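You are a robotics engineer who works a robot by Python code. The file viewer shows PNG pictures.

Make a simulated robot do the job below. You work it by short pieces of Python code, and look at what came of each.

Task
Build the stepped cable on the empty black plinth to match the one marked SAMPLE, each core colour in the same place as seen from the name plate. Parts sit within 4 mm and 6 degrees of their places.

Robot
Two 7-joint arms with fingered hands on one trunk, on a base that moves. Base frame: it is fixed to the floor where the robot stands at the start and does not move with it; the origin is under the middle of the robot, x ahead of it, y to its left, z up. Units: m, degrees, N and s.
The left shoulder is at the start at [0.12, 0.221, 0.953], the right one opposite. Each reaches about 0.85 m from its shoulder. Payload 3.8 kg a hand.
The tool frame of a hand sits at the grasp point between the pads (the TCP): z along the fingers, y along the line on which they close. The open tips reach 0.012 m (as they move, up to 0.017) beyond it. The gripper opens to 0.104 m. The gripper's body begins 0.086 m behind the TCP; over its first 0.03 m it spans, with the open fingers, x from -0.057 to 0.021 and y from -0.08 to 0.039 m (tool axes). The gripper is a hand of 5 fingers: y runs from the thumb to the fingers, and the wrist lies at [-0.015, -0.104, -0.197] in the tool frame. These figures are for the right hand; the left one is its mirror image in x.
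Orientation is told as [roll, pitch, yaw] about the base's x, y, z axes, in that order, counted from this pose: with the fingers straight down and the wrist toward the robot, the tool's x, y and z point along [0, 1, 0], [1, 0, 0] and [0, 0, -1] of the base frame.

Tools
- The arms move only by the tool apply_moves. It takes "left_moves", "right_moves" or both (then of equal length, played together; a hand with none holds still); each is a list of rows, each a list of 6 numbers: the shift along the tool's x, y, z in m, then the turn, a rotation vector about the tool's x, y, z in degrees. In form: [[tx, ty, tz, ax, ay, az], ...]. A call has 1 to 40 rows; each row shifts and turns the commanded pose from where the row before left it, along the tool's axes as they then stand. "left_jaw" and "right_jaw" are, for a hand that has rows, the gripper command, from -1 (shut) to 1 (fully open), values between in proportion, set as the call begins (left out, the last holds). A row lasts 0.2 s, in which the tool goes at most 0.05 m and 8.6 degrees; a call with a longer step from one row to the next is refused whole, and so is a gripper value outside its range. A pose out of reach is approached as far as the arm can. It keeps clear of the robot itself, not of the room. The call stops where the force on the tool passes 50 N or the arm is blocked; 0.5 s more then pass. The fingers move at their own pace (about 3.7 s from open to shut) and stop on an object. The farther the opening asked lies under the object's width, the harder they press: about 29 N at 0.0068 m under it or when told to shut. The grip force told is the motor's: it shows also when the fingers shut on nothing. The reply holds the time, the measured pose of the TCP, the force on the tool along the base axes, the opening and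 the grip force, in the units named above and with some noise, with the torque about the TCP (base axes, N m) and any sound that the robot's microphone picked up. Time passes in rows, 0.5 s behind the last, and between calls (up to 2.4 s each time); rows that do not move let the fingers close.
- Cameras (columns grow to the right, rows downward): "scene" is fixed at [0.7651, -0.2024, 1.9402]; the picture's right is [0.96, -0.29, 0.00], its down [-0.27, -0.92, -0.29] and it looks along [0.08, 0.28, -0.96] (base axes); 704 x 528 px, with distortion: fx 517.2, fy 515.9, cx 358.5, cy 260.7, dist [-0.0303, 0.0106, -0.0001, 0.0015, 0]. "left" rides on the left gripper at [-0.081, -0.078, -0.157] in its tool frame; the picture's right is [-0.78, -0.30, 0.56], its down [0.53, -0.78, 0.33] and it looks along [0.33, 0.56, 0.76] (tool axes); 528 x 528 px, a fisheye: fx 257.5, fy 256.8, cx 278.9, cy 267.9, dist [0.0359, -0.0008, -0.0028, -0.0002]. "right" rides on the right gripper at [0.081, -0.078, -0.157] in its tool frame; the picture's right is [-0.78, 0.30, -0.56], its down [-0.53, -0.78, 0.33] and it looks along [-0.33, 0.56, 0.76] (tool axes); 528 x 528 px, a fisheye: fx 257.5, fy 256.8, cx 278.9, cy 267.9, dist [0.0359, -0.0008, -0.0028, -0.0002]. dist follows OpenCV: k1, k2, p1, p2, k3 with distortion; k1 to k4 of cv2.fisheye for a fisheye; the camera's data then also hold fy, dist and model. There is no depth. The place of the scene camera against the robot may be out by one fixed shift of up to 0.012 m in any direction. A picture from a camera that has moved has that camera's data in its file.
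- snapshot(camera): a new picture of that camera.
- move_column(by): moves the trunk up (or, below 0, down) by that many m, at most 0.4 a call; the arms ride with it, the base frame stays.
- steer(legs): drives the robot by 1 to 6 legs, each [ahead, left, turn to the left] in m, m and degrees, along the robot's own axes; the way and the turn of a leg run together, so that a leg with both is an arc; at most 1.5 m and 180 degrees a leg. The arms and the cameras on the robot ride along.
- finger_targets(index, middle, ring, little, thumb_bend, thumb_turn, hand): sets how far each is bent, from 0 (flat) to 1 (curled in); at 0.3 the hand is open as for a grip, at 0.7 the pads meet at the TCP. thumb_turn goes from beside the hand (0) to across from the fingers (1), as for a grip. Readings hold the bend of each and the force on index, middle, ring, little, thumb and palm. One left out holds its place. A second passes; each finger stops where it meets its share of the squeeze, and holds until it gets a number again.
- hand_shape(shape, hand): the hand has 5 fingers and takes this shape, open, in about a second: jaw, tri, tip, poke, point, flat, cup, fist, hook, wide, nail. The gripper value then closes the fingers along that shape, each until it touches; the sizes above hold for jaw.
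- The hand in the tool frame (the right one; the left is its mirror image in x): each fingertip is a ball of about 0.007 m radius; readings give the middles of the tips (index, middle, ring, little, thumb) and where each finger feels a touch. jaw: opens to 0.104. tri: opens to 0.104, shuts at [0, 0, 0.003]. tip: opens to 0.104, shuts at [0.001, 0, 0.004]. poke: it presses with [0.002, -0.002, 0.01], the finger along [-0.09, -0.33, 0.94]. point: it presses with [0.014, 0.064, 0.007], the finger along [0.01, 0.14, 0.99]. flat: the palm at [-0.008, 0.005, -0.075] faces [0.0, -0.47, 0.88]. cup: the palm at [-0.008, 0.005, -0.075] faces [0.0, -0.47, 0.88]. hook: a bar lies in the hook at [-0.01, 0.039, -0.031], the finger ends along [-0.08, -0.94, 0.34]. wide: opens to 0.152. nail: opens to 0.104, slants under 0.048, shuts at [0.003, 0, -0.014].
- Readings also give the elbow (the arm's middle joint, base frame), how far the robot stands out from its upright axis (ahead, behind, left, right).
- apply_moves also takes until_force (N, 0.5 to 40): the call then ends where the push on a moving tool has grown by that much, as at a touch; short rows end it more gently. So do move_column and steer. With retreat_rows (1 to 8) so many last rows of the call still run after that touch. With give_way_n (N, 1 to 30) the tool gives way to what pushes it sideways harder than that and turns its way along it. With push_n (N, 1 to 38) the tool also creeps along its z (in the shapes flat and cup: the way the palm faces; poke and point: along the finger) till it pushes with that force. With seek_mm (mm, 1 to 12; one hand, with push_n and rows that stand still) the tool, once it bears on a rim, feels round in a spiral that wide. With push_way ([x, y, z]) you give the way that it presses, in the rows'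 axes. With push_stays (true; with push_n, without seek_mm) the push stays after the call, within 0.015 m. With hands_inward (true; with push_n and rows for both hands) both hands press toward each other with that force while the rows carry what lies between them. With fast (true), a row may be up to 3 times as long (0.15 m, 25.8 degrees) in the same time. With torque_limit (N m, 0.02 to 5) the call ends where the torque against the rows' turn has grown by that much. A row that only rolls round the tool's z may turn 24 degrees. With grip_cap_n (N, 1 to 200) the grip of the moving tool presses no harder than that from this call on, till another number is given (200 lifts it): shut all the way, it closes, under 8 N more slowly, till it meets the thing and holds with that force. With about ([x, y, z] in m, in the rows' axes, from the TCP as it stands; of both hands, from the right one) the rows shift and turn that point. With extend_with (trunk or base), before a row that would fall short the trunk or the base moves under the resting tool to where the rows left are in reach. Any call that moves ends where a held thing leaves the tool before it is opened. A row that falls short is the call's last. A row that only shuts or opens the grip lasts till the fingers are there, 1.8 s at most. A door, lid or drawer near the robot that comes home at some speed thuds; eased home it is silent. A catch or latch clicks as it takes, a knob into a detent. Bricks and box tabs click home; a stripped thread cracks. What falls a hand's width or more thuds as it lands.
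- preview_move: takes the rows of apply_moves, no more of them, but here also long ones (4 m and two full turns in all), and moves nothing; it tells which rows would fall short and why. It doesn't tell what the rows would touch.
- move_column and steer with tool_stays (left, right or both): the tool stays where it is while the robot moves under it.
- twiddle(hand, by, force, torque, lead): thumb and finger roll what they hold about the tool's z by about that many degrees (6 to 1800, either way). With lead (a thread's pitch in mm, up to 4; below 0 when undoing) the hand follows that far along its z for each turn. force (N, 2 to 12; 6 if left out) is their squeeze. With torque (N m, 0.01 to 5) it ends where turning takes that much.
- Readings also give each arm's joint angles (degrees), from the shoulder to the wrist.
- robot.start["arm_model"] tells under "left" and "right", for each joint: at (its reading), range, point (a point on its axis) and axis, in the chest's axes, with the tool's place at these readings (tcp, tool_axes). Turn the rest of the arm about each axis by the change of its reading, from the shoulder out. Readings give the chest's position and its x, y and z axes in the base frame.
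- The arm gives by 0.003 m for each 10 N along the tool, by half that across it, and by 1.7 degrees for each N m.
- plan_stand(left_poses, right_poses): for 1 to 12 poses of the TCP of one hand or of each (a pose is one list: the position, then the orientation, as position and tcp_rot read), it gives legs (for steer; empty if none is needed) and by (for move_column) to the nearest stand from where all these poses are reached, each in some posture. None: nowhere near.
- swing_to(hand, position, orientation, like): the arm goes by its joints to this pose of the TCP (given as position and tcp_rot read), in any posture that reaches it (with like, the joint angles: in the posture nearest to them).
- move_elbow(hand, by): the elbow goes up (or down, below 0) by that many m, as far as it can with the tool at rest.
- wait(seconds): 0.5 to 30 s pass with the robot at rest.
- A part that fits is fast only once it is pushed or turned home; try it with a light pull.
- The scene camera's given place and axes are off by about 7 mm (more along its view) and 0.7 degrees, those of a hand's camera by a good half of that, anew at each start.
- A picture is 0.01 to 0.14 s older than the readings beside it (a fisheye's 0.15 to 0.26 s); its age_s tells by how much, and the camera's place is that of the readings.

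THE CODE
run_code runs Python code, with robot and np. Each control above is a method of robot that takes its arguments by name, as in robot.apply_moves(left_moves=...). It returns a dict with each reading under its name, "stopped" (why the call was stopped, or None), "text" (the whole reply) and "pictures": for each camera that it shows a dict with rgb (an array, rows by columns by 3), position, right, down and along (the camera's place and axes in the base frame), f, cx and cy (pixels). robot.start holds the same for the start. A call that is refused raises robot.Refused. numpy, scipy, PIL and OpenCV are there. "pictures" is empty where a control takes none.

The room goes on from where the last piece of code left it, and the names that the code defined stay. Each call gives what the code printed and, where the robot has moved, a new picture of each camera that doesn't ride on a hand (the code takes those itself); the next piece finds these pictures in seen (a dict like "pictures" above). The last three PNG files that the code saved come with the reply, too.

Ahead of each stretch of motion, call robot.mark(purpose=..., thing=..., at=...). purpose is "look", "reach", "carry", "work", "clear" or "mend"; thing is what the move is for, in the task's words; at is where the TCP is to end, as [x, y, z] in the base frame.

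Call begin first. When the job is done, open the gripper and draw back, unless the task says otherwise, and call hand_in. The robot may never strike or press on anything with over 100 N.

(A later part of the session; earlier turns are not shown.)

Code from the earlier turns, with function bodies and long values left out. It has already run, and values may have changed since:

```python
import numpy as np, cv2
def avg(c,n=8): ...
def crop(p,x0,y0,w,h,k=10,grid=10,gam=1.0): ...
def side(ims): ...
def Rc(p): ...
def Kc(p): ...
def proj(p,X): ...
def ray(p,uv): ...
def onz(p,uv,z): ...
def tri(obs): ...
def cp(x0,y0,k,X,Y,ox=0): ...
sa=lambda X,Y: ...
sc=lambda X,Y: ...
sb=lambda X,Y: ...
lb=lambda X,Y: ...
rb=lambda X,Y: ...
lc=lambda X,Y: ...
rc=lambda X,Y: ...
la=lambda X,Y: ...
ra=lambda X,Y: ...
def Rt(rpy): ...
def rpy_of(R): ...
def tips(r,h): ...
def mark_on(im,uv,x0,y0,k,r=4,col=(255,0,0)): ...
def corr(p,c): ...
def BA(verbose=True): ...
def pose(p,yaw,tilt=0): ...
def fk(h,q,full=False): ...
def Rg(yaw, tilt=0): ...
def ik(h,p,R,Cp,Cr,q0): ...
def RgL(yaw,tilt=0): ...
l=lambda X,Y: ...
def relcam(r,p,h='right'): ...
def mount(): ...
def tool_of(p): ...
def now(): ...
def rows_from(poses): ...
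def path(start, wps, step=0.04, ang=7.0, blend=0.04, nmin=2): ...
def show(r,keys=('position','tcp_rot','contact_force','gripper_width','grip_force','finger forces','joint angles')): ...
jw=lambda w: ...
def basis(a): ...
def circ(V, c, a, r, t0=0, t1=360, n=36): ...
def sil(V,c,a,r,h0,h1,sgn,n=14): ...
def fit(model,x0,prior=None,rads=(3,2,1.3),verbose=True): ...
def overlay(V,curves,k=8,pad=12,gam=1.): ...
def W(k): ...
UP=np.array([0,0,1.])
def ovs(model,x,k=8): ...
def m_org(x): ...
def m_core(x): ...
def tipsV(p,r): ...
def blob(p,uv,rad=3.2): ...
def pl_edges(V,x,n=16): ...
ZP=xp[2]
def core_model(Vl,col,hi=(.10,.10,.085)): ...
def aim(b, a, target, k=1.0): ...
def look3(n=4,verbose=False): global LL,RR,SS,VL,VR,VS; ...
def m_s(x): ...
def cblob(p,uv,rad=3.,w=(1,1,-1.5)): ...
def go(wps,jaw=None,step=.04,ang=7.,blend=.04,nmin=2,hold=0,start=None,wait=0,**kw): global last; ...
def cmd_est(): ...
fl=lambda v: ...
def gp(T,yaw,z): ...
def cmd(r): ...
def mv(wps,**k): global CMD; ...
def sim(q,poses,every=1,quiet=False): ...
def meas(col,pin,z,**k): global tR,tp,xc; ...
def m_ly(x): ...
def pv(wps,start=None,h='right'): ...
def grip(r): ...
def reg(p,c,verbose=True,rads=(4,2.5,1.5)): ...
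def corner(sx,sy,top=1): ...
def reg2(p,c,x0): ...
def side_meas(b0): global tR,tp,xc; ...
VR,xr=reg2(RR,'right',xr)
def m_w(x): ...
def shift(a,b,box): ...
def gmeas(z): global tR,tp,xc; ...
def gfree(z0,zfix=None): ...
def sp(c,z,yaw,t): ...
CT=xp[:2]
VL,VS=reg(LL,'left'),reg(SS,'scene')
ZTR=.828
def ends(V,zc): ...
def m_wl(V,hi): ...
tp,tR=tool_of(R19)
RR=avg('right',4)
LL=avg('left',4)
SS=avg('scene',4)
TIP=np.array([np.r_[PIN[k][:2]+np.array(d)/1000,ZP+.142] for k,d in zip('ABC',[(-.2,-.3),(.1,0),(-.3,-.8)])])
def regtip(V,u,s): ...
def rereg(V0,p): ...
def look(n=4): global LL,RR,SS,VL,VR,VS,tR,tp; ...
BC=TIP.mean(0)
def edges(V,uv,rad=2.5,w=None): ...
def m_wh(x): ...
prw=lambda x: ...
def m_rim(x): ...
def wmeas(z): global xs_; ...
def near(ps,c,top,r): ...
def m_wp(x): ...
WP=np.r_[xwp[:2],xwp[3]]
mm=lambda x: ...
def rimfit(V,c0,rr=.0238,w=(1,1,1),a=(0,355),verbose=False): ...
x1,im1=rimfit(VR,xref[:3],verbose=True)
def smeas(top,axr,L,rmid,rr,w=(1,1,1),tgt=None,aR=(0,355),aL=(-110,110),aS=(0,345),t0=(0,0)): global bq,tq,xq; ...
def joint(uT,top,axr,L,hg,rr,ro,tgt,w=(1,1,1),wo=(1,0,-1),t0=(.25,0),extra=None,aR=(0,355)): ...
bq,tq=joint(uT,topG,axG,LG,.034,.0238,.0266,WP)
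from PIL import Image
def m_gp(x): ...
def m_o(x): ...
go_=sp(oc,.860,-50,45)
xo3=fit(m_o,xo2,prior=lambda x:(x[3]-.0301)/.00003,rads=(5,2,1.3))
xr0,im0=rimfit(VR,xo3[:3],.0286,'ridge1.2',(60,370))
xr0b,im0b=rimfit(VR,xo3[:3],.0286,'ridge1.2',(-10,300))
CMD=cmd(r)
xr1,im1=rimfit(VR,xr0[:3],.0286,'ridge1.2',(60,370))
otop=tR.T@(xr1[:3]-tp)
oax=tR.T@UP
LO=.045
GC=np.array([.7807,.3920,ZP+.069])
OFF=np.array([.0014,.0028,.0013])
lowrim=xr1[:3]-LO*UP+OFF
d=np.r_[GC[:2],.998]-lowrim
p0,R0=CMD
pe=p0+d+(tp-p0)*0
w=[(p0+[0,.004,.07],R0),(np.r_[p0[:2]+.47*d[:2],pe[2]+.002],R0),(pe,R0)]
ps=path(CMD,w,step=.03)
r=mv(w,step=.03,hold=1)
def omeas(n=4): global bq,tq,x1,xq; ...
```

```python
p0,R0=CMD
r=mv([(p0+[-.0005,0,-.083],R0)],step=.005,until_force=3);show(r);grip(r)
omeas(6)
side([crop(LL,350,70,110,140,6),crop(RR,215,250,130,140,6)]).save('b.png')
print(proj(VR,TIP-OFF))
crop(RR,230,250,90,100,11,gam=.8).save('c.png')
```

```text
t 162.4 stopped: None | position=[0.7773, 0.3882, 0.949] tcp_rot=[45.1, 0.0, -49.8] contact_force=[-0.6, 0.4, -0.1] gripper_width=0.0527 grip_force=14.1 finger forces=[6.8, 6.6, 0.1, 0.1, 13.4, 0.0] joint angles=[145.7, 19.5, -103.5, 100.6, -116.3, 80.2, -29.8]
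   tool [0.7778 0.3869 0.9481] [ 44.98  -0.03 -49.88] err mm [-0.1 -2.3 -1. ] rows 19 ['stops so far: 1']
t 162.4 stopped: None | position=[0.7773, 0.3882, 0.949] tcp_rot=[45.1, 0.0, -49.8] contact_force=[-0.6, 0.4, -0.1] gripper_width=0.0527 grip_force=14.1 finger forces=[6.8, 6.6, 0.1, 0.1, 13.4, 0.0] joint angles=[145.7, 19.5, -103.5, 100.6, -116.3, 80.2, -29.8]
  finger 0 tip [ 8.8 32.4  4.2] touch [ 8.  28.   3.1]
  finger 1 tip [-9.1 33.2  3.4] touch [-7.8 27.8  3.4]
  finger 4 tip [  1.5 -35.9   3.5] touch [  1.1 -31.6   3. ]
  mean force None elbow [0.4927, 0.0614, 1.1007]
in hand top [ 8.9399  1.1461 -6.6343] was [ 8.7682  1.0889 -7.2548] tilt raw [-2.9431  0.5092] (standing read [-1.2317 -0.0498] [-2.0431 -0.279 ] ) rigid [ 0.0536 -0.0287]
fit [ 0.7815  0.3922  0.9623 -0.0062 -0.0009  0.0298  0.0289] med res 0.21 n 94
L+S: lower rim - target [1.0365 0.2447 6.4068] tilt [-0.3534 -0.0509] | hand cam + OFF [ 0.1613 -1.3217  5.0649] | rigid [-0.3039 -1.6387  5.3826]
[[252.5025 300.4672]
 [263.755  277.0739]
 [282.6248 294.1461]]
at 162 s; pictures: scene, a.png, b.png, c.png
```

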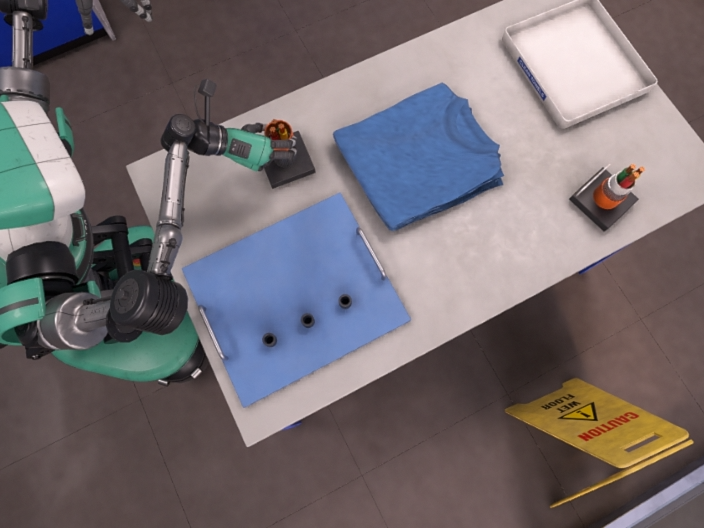

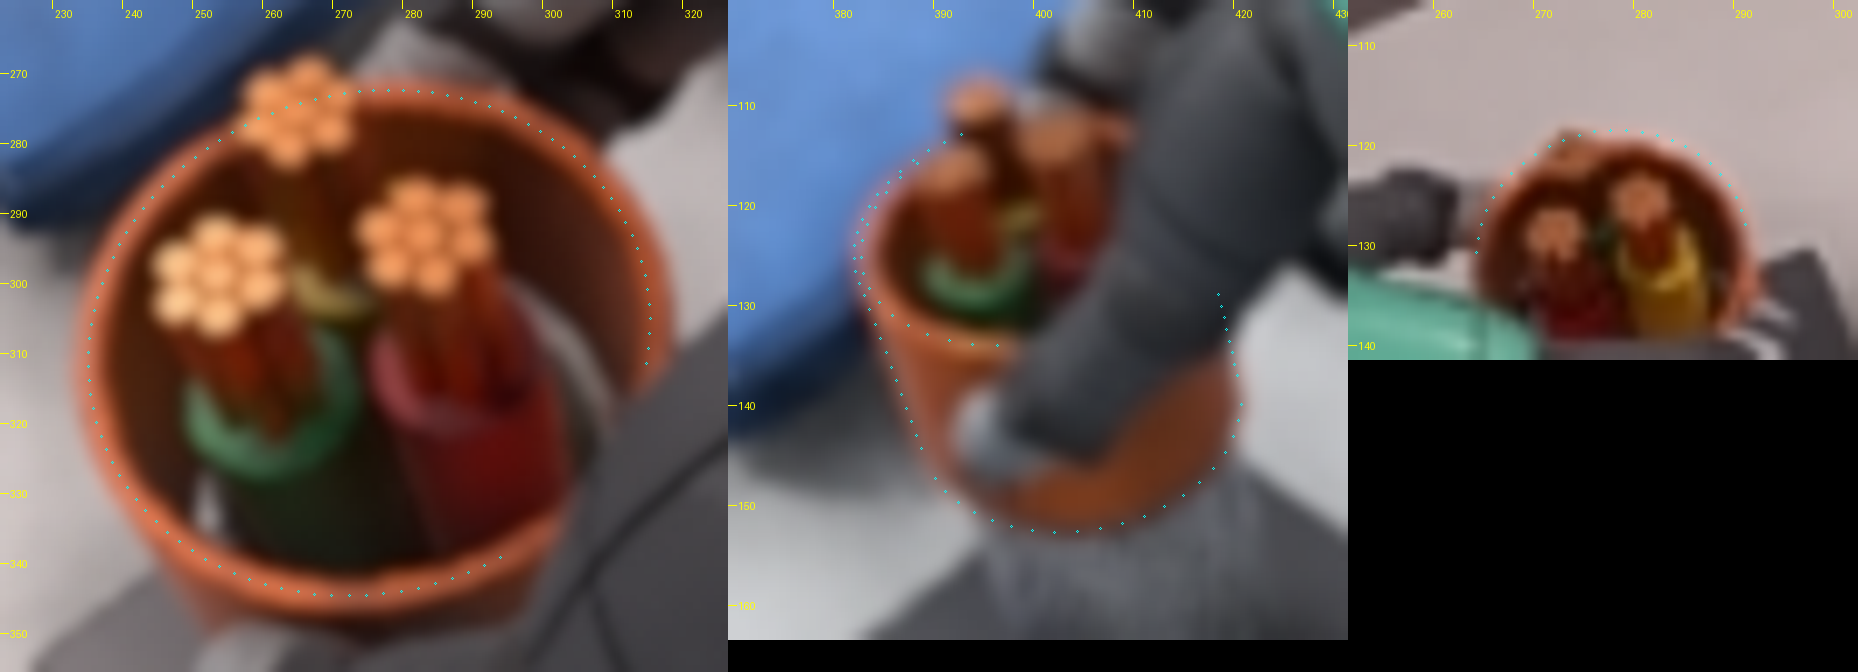

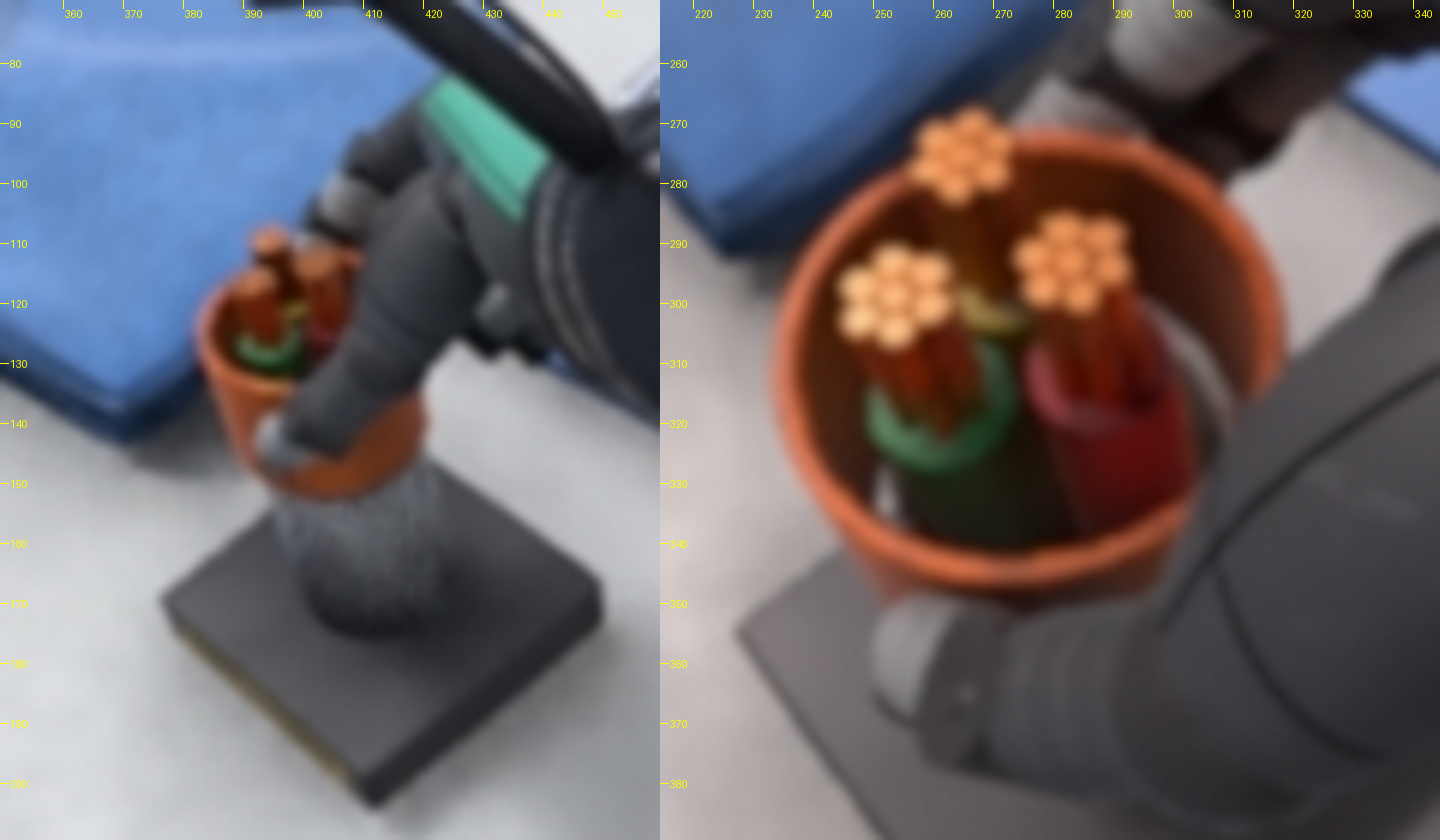

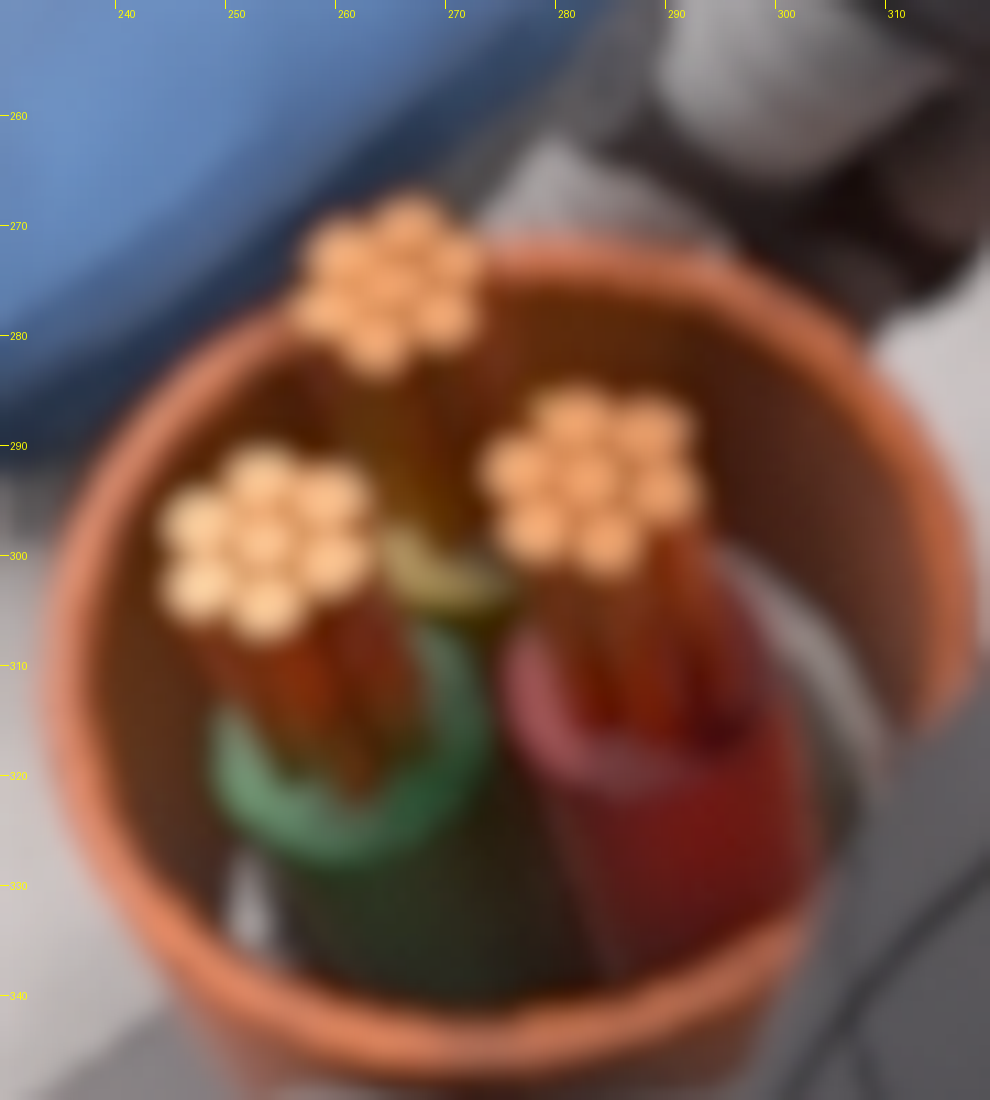

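```python
uT=np.array([[253.4,298.6],[265.1,275.4],[283.1,293.0]])
wo=(1,-.5,-.5);a0=(tR@oax)[:2]
def un(x):
    a=np.r_[x[3:5],1];a/=np.linalg.norm(a);vr=dict(VR);vr['position']=VR['position']+x[5:8];return x[:3],a,vr
def mmj(x):
    t,a,vr=un(x);b=t-x[11]*a
    return [(vr,circ(vr,t,a,x[8],65,165,24),'ridge1.2'),(vr,circ(vr,t,a,x[8],215,372,36),'ridge1.2'),
            (VL,circ(VL,t,a,x[9],-150,-85,12),wo),(VL,circ(VL,b,a,x[9],-75,75,20),wo),(VL,sil(VL,b,a,x[9],.003,.042,-1,12),wo),(VL,sil(VL,b,a,x[9],.001,.008,1,4),wo),(VL,circ(VL,t,a,.0286,-140,-10,16),'ridge1'),
            (VS,circ(VS,t,a,x[10],70,165,14),wo),(VS,circ(VS,t,a,x[10],205,280,12),wo)]
for sig in (.5,3):
    def pr(x):
        t,a,vr=un(x)
        return np.r_[(proj(vr,TIP)-uT).ravel()*3,(x[5:8]-OFF)/.0015*.3,(x[8]-.0286)/.0002*.3,(x[9:11]-.0298)/.0003*.3,(x[11]-.045)/.0005*.3,(x[3:5]-a0)/np.radians(sig)*.5]
    xj=fit(mmj,[*(x1[:3]+OFF),*a0,*OFF,.0286,.0298,.0295,.045],prior=pr,rads=(2.5,1.5,1.1))
    t,a,vr=un(xj);b=t-xj[11]*a
    print('top',(t-GC)*1000,'LOWER',(b-GC)*1000,'tilt',np.degrees(xj[3:5]),'off',xj[5:8]*1000,np.round((proj(vr,TIP)-uT).ravel(),1))
ovs(mmj,xj,7).save('a.png')
# bearing of the grey sleeve as the left camera sees it now
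def mg(x):
    b=np.r_[x[:2],ZP];return [(VL,sil(VL,b,UP,x[2],.025,.062,1,14),(1,1,1)),(VL,sil(VL,b,UP,x[2],.025,.06,-1,14),(1,1,1))]
xg2=fit(mg,[*GC[:2],.0265],prior=lambda x:(x[:2]-GC[:2])/.003*.3,rads=(2,1.3));print((xg2[:2]-GC[:2])*1000,VL['position'],(BC-GC)*1000)
overlay(vr,[circ(vr,WP,UP,.022,0,360,60),TIP],11).save('b.png')
```

```text
fit [ 0.7803  0.3919  0.9615 -0.0525 -0.0009  0.0018  0.0037 -0.      0.0283  0.0306  0.0296  0.0423] med res 0.19 n 163
top [-0.431  -0.1312 50.6334] LOWER [ 1.7893 -0.094   8.3642] tilt [-3.0097 -0.0505] off [ 1.7926  3.7314 -0.0078] [ 0.2  0.4 -0.2  0.1  0.8 -0.4]
fit [ 0.7802  0.3919  0.9615 -0.0598  0.0002  0.0015  0.0038  0.0003  0.0283  0.0306  0.0296  0.0424] med res 0.19 n 163
top [-0.5166 -0.1449 50.5919] LOWER [ 2.0164 -0.153   8.2583] tilt [-3.4282  0.0109] off [1.5121 3.7698 0.3122] [ 0.1  0.3 -0.3  0.1  0.7 -0.4]
fit [0.7805 0.3915 0.0266] med res 0.21 n 27
[-0.2225 -0.4622] [0.4552 0.5546 1.266 ] [-0.5864  0.5788 73.    ]
at 162 s; pictures: a.png, b.png
```

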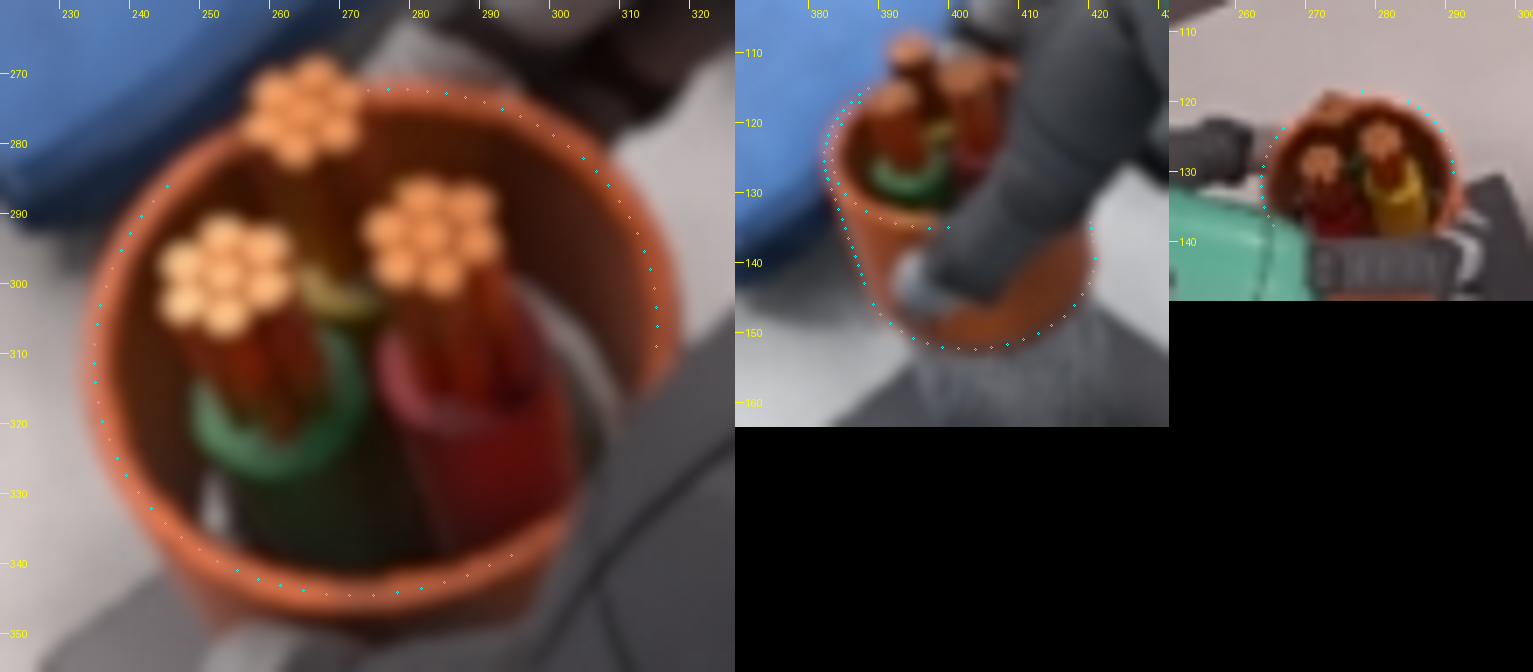

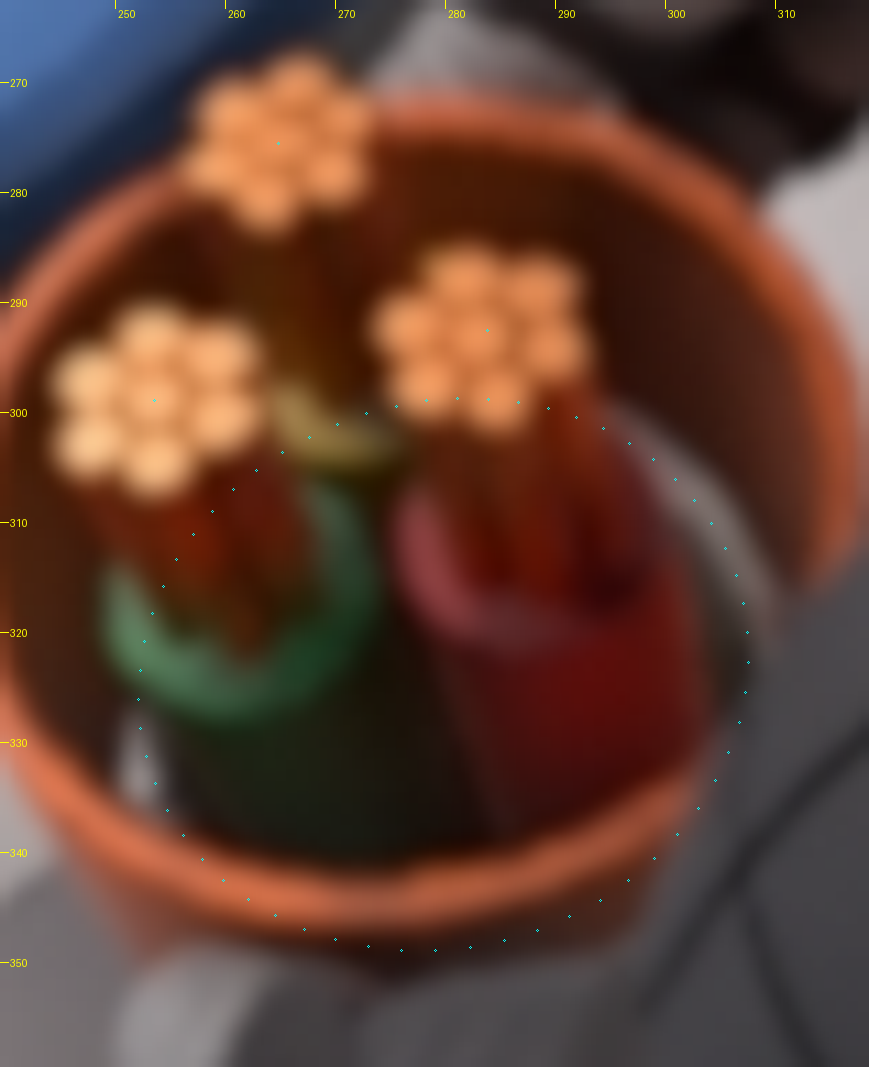

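```python
p0,R0=CMD
r=mv([(p0+[-.0007,-.0001,-.003],R0),(p0+[-.0007,-.0001,-.015],R0)],step=.0018,blend=.002,until_force=2);show(r);grip(r);print(r['right_ft_torque'])
if not r['stopped']:
    zend=p0[2]-(.0058+.069)-.003
    r=mv([(np.r_[CMD[0][:2],zend],R0)],step=.005,until_force=3);show(r);grip(r);print(r['right_ft_torque'],zend,CMD[0])
look()
side([crop(LL,350,70,110,140,6),crop(RR,190,170,160,230,4)]).save('b.png')
```

```text
t 165.1 stopped: None | position=[0.7779, 0.389, 0.9332] tcp_rot=[45.1, 0.0, -49.8] contact_force=[-0.7, 0.5, 0.0] gripper_width=0.0527 grip_force=14.4 finger forces=[6.6, 6.8, 0.1, 0.0, 14.2, 0.1] joint angles=[145.8, 19.3, -105.3, 101.5, -116.9, 79.0, -28.0]
   tool [0.7781 0.3886 0.933 ] [ 45.03  -0.04 -49.9 ] err mm [ 0.9 -0.4 -1.2] rows 11 ['stops so far: 1']
t 165.1 stopped: None | position=[0.7779, 0.389, 0.9332] tcp_rot=[45.1, 0.0, -49.8] contact_force=[-0.7, 0.5, 0.0] gripper_width=0.0527 grip_force=14.4 finger forces=[6.6, 6.8, 0.1, 0.0, 14.2, 0.1] joint angles=[145.8, 19.3, -105.3, 101.5, -116.9, 79.0, -28.0]
  finger 0 tip [ 8.8 32.4  4.2] touch [ 7.3 28.4  3.4]
  finger 1 tip [-9.1 33.2  3.4] touch [-7.8 28.6  4.1]
  finger 4 tip [  0.2 -36.    2. ] touch [  0.3 -31.2   3.1]
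  mean force None elbow [0.4905, 0.0593, 1.0977]
[0.02, 0.04, 0.04]
t 168.7 stopped: stopped in row 15 (right hand): the force on the tool changed by as much as was asked; the commanded pose now lies on the row's line, as far along as the tool got | position=[0.7761, 0.3896, 0.8769] tcp_rot=[45.1, 0.0, -49.8] contact_force=[-0.7, 0.3, -0.4] gripper_width=0.0522 grip_force=14.1 finger forces=[6.6, 7.2, 0.0, 0.0, 13.9, 0.0] joint angles=[141.1, 18.7, -109.0, 104.3, -123.3, 77.8, -21.7]
   tool [0.7776 0.3895 0.8762] [ 45.09  -0.04 -49.9 ] err mm [0.4 0.5 4.9] rows 15 ['stops so far: 1']
t 168.7 stopped: stopped in row 15 (right hand): the force on the tool changed by as much as was asked; the commanded pose now lies on the row's line, as far along as the tool got | position=[0.7761, 0.3896, 0.8769] tcp_rot=[45.1, 0.0, -49.8] contact_force=[-0.7, 0.3, -0.4] gripper_width=0.0522 grip_force=14.1 finger forces=[6.6, 7.2, 0.0, 0.0, 13.9, 0.0] joint angles=[141.1, 18.7, -109.0, 104.3, -123.3, 77.8, -21.7]
  finger 0 tip [ 8.8 32.4  4.2] touch [ 7.9 28.3  4.1]
  finger 1 tip [-9.1 33.2  3.4] touch [-7.6 28.7  5.4]
  finger 4 tip [  0.2 -36.    2. ] touch [ -0.6 -31.6   3.5]
  mean force None elbow [0.5036, 0.0636, 1.0788]
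[0.0, 0.05, -0.02] 0.8713315142691768 [0.7779 0.389  0.8752]
at 169 s; pictures: scene, b.png
```

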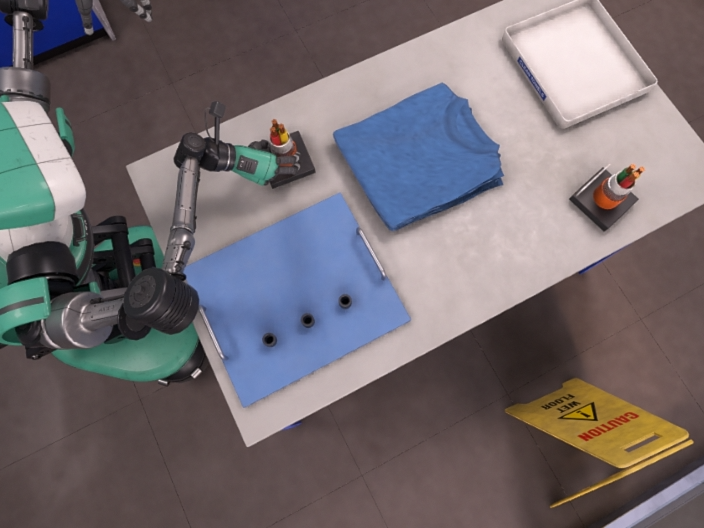

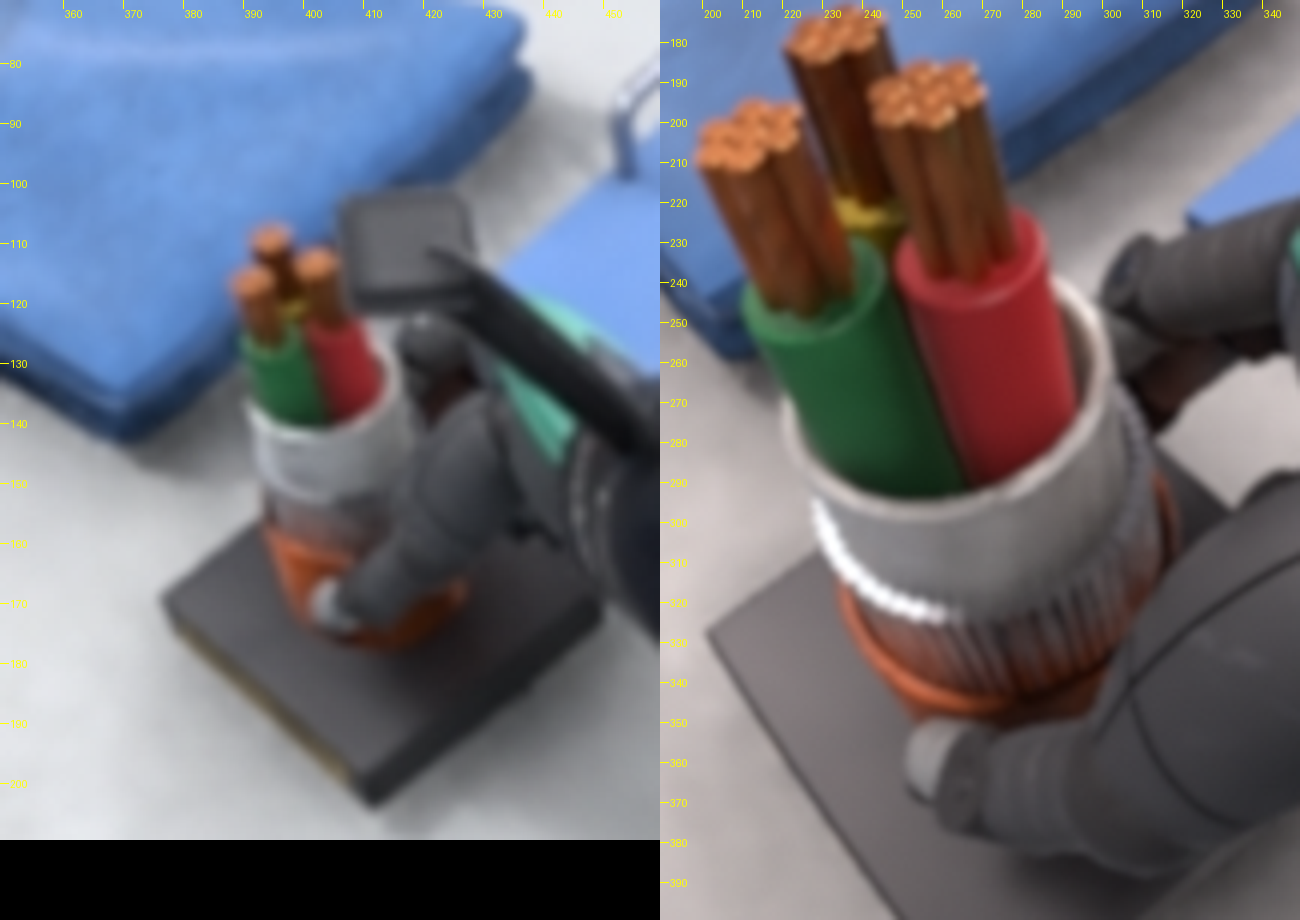

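```python
p0,R0=CMD
wend=[(p0-R0[:,2]*.09,R0),(p0-R0[:,2]*.18+[0,-.03,0],R0)]
t=pv(wend);print(t);assert 'every row is in reach' in t
robot.mark(purpose='clear',thing='orange outer sleeve',at=[float(v) for v in wend[-1][0]])
r=robot.apply_moves(right_moves=[[0]*6],right_jaw=jw(.082));show(r);CMD=cmd(r)
assert r['right_gripper_width']>.075
r=mv(wend,step=.03);show(r);grip(r)
look(8)
side([crop(LL,350,70,110,140,5),crop(SS,230,95,90,100,7),crop(SS,560,150,96,90,8)]).save('a.png')
Image.fromarray(RR['rgb']).resize((1056,1056),Image.BICUBIC).save('b.png')
Image.fromarray(LL['rgb']).resize((1056,1056),Image.BICUBIC).save('c.png')
```

```text
every row is in reach
t 170.4 stopped: None | position=[0.7763, 0.3897, 0.8768] tcp_rot=[45.0, -0.1, -50.0] contact_force=[-0.1, -0.1, -0.3] gripper_width=0.0837 grip_force=0.1 finger forces=[0.1, 0.0, 0.1, 0.1, 0.0, 0.0] joint angles=[141.1, 18.6, -109.0, 104.3, -123.3, 77.8, -21.7]
t 172.7 stopped: None | position=[0.6805, 0.2789, 1.0027] tcp_rot=[45.0, -0.1, -50.0] contact_force=[0.0, -0.1, 1.2] gripper_width=0.0837 grip_force=0.1 finger forces=[0.0, 0.0, 0.0, 0.1, 0.0, 0.0] joint angles=[150.7, 45.6, -92.1, 126.0, -109.8, 91.1, -35.8]
   tool [0.6804 0.2775 1.0007] [ 44.95  -0.09 -49.99] err mm [ 0.2  0.4 -1.6] rows 9 ['stops so far: 1']
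t 172.7 stopped: None | position=[0.6805, 0.2789, 1.0027] tcp_rot=[45.0, -0.1, -50.0] contact_force=[0.0, -0.1, 1.2] gripper_width=0.0837 grip_force=0.1 finger forces=[0.0, 0.0, 0.0, 0.1, 0.0, 0.0] joint angles=[150.7, 45.6, -92.1, 126.0, -109.8, 91.1, -35.8]
  mean force None elbow [0.4266, -0.0568, 1.0898]
at 173 s; pictures: scene, a.png, b.png, c.png
```

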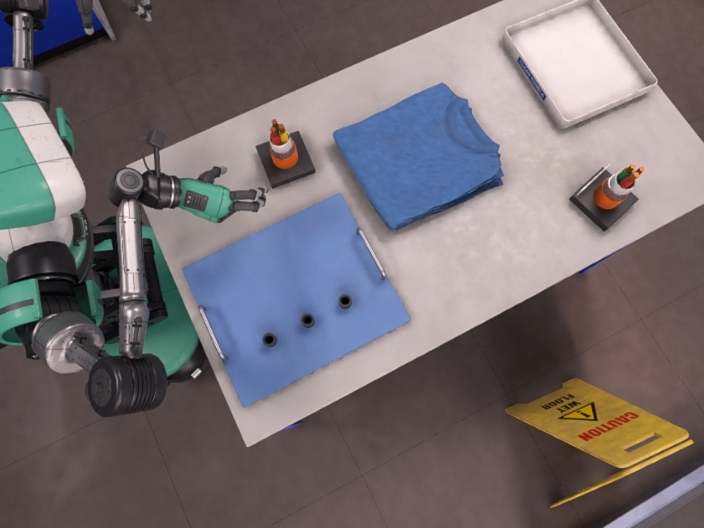

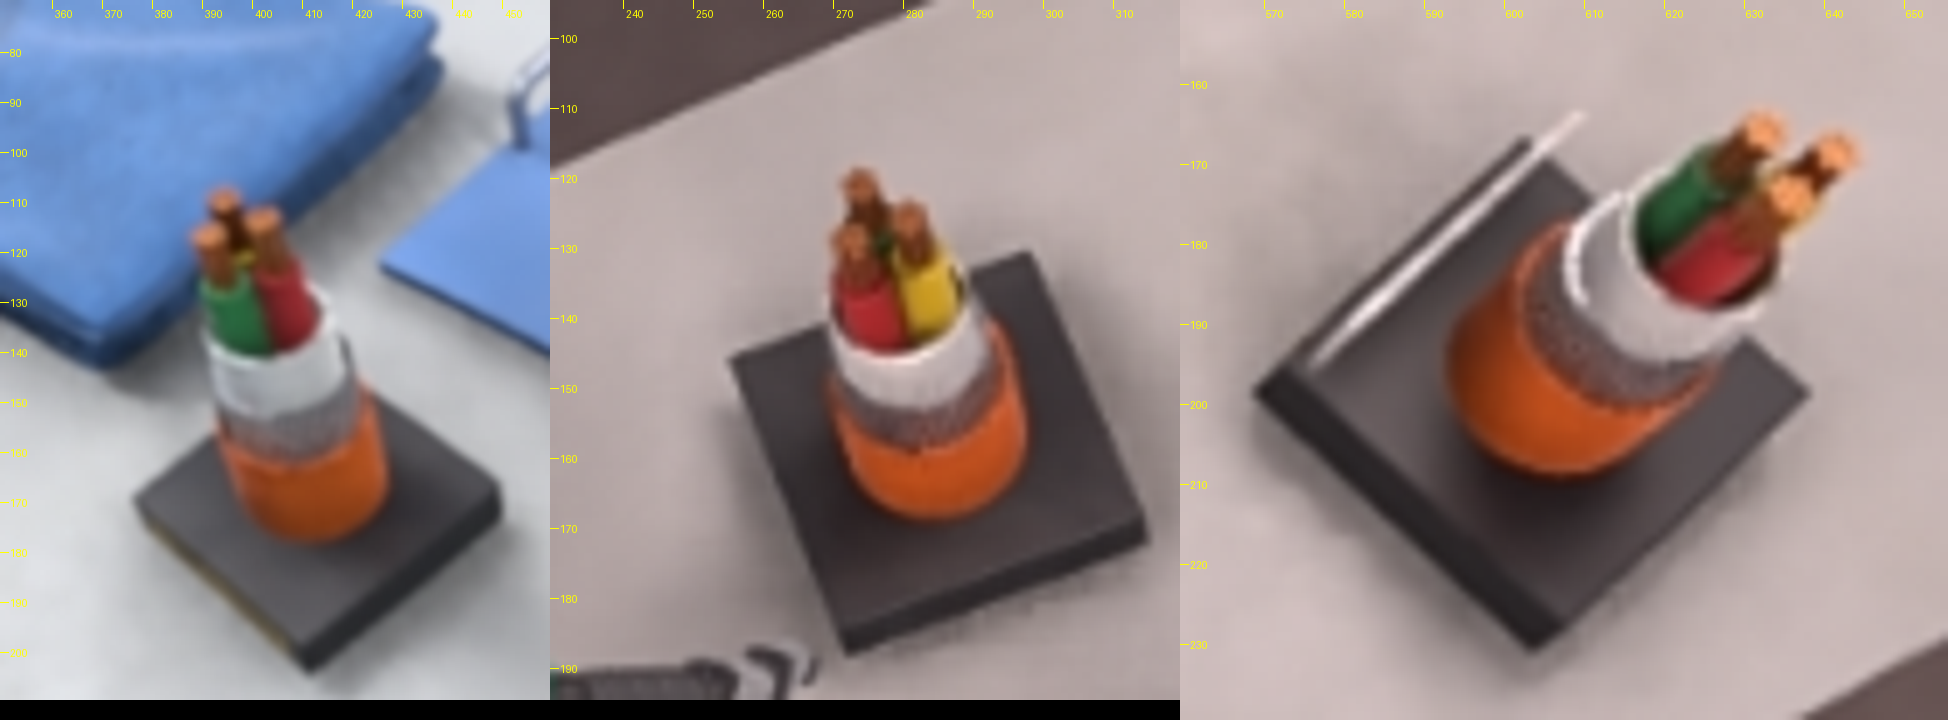

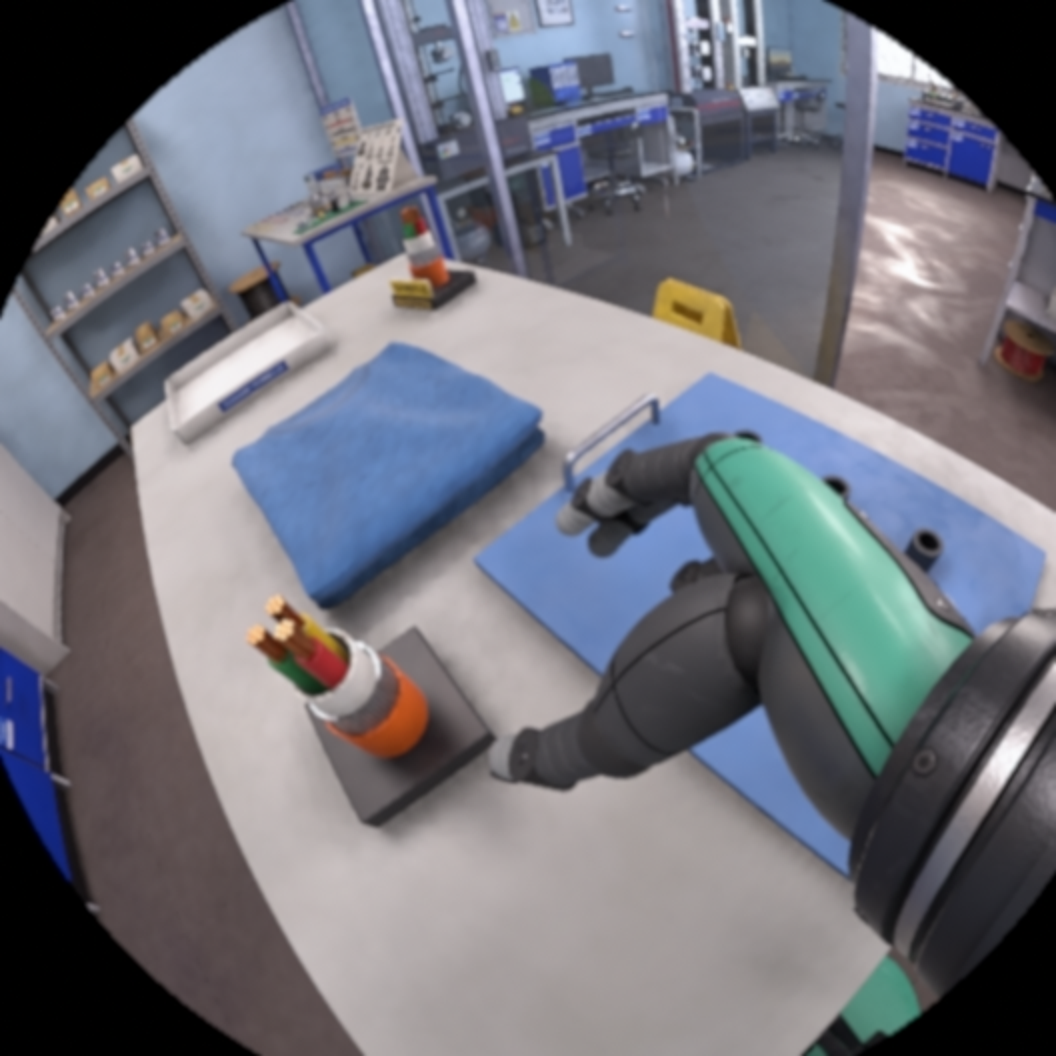

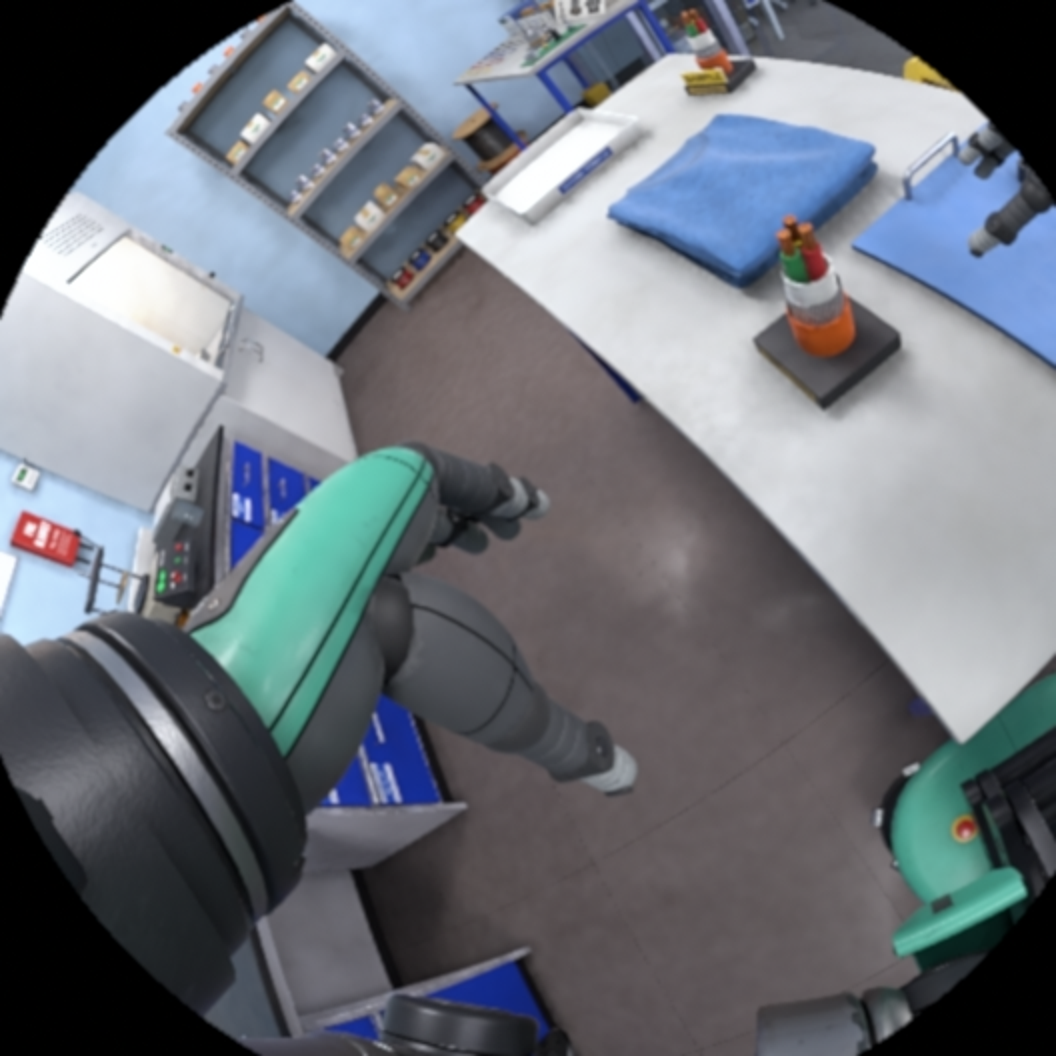

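```python
wo=(1,-.5,-.5)
def m_op(x):
    t=np.r_[x[:2],x[2]];b=t-x[5]*UP;o=[]
    for V,rr,rg in ((VL,x[3],'ridge1'),(VS,x[4],'ridge0.8')):
        o+=[(V,sil(V,b,UP,rr,.003,.04,1,12),wo),(V,sil(V,b,UP,rr,.003,.04,-1,12),wo),(V,circ(V,b,UP,rr,-75,75,20),wo),(V,circ(V,t,UP,.0272,-55,55,14),wo)]
    return o
xf=fit(m_op,[*CT[:2],ZP+.045,.03,.03,.045],rads=(2,1.3,1));print('orange centre - plinth centre',(xf[:2]-CT[:2])*1000,'top',(xf[2]-ZP)*1000,'bottom',(xf[2]-xf[5]-ZP)*1000)
rings=lambda V,c,a=80:[circ(V,np.r_[c[:2],ZP+h],UP,rr,-a,a,14) for h,rr in ((0,.03),(.045,.0286),(.069,.02525),(.093,.022))]
vr=dict(VR);vr['position']=VR['position']+OFF
side([overlay(VL,rings(VL,CT)+[TIP],9),overlay(VS,rings(VS,CT)+[TIP],11),overlay(vr,rings(vr,CT)+[TIP],7)]).save('a.png')
s0=robot.start['pictures']['scene']['rgb'].astype(float);s1=SS['rgb'].astype(float)
Image.fromarray(np.hstack([s0,np.clip(np.abs(s0-s1)*3,0,255)]).astype(np.uint8)).save('b.png')
```

```text
fit [0.7807 0.3916 0.888  0.0309 0.0307 0.0422] med res 0.11 n 116
orange centre - plinth centre [ 0.4601 -1.3591] top 46.15349172112049 bottom 3.9846882409751982
at 173 s; pictures: a.png, b.png
```

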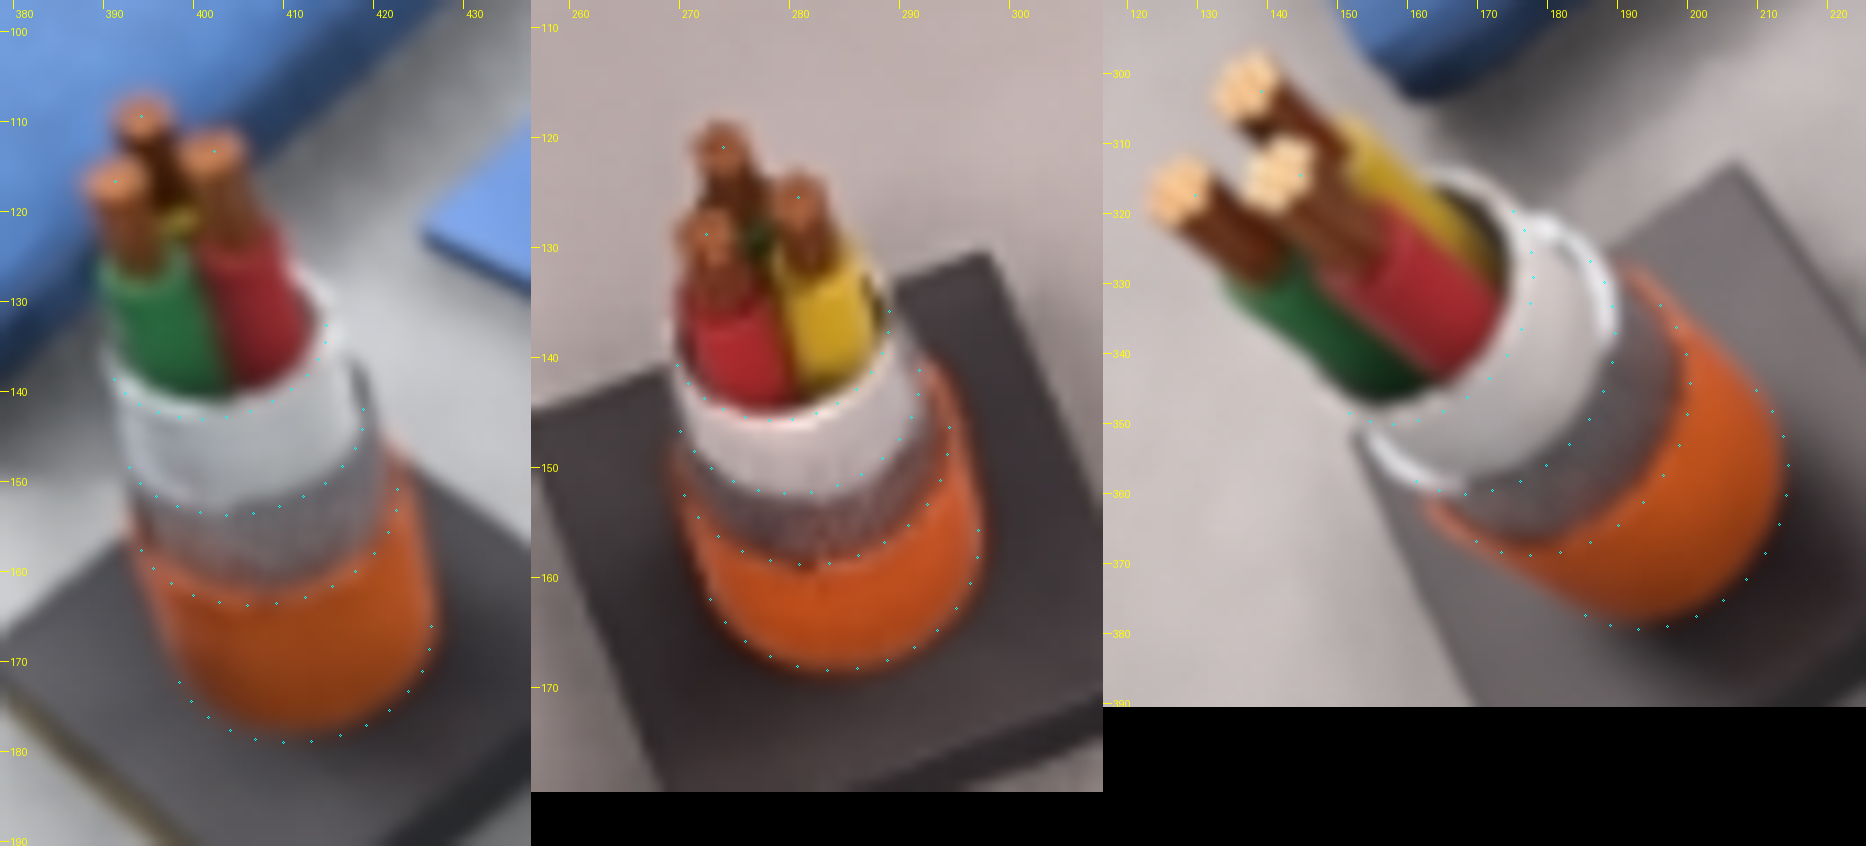

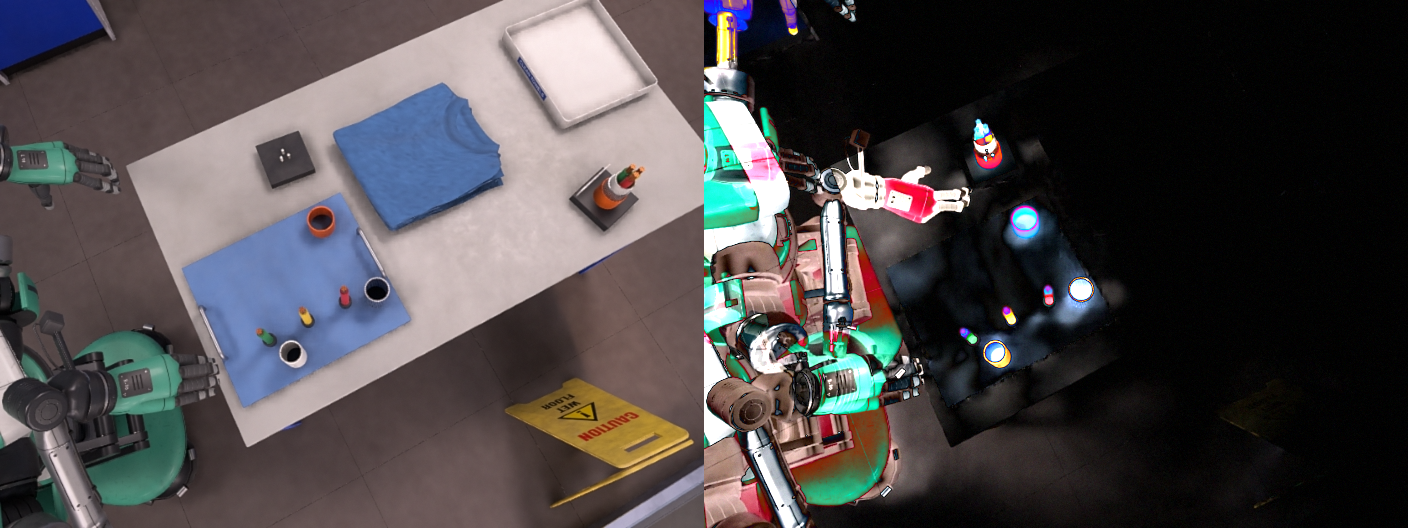

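Request:
hand_in()

```text
Handed in.
```

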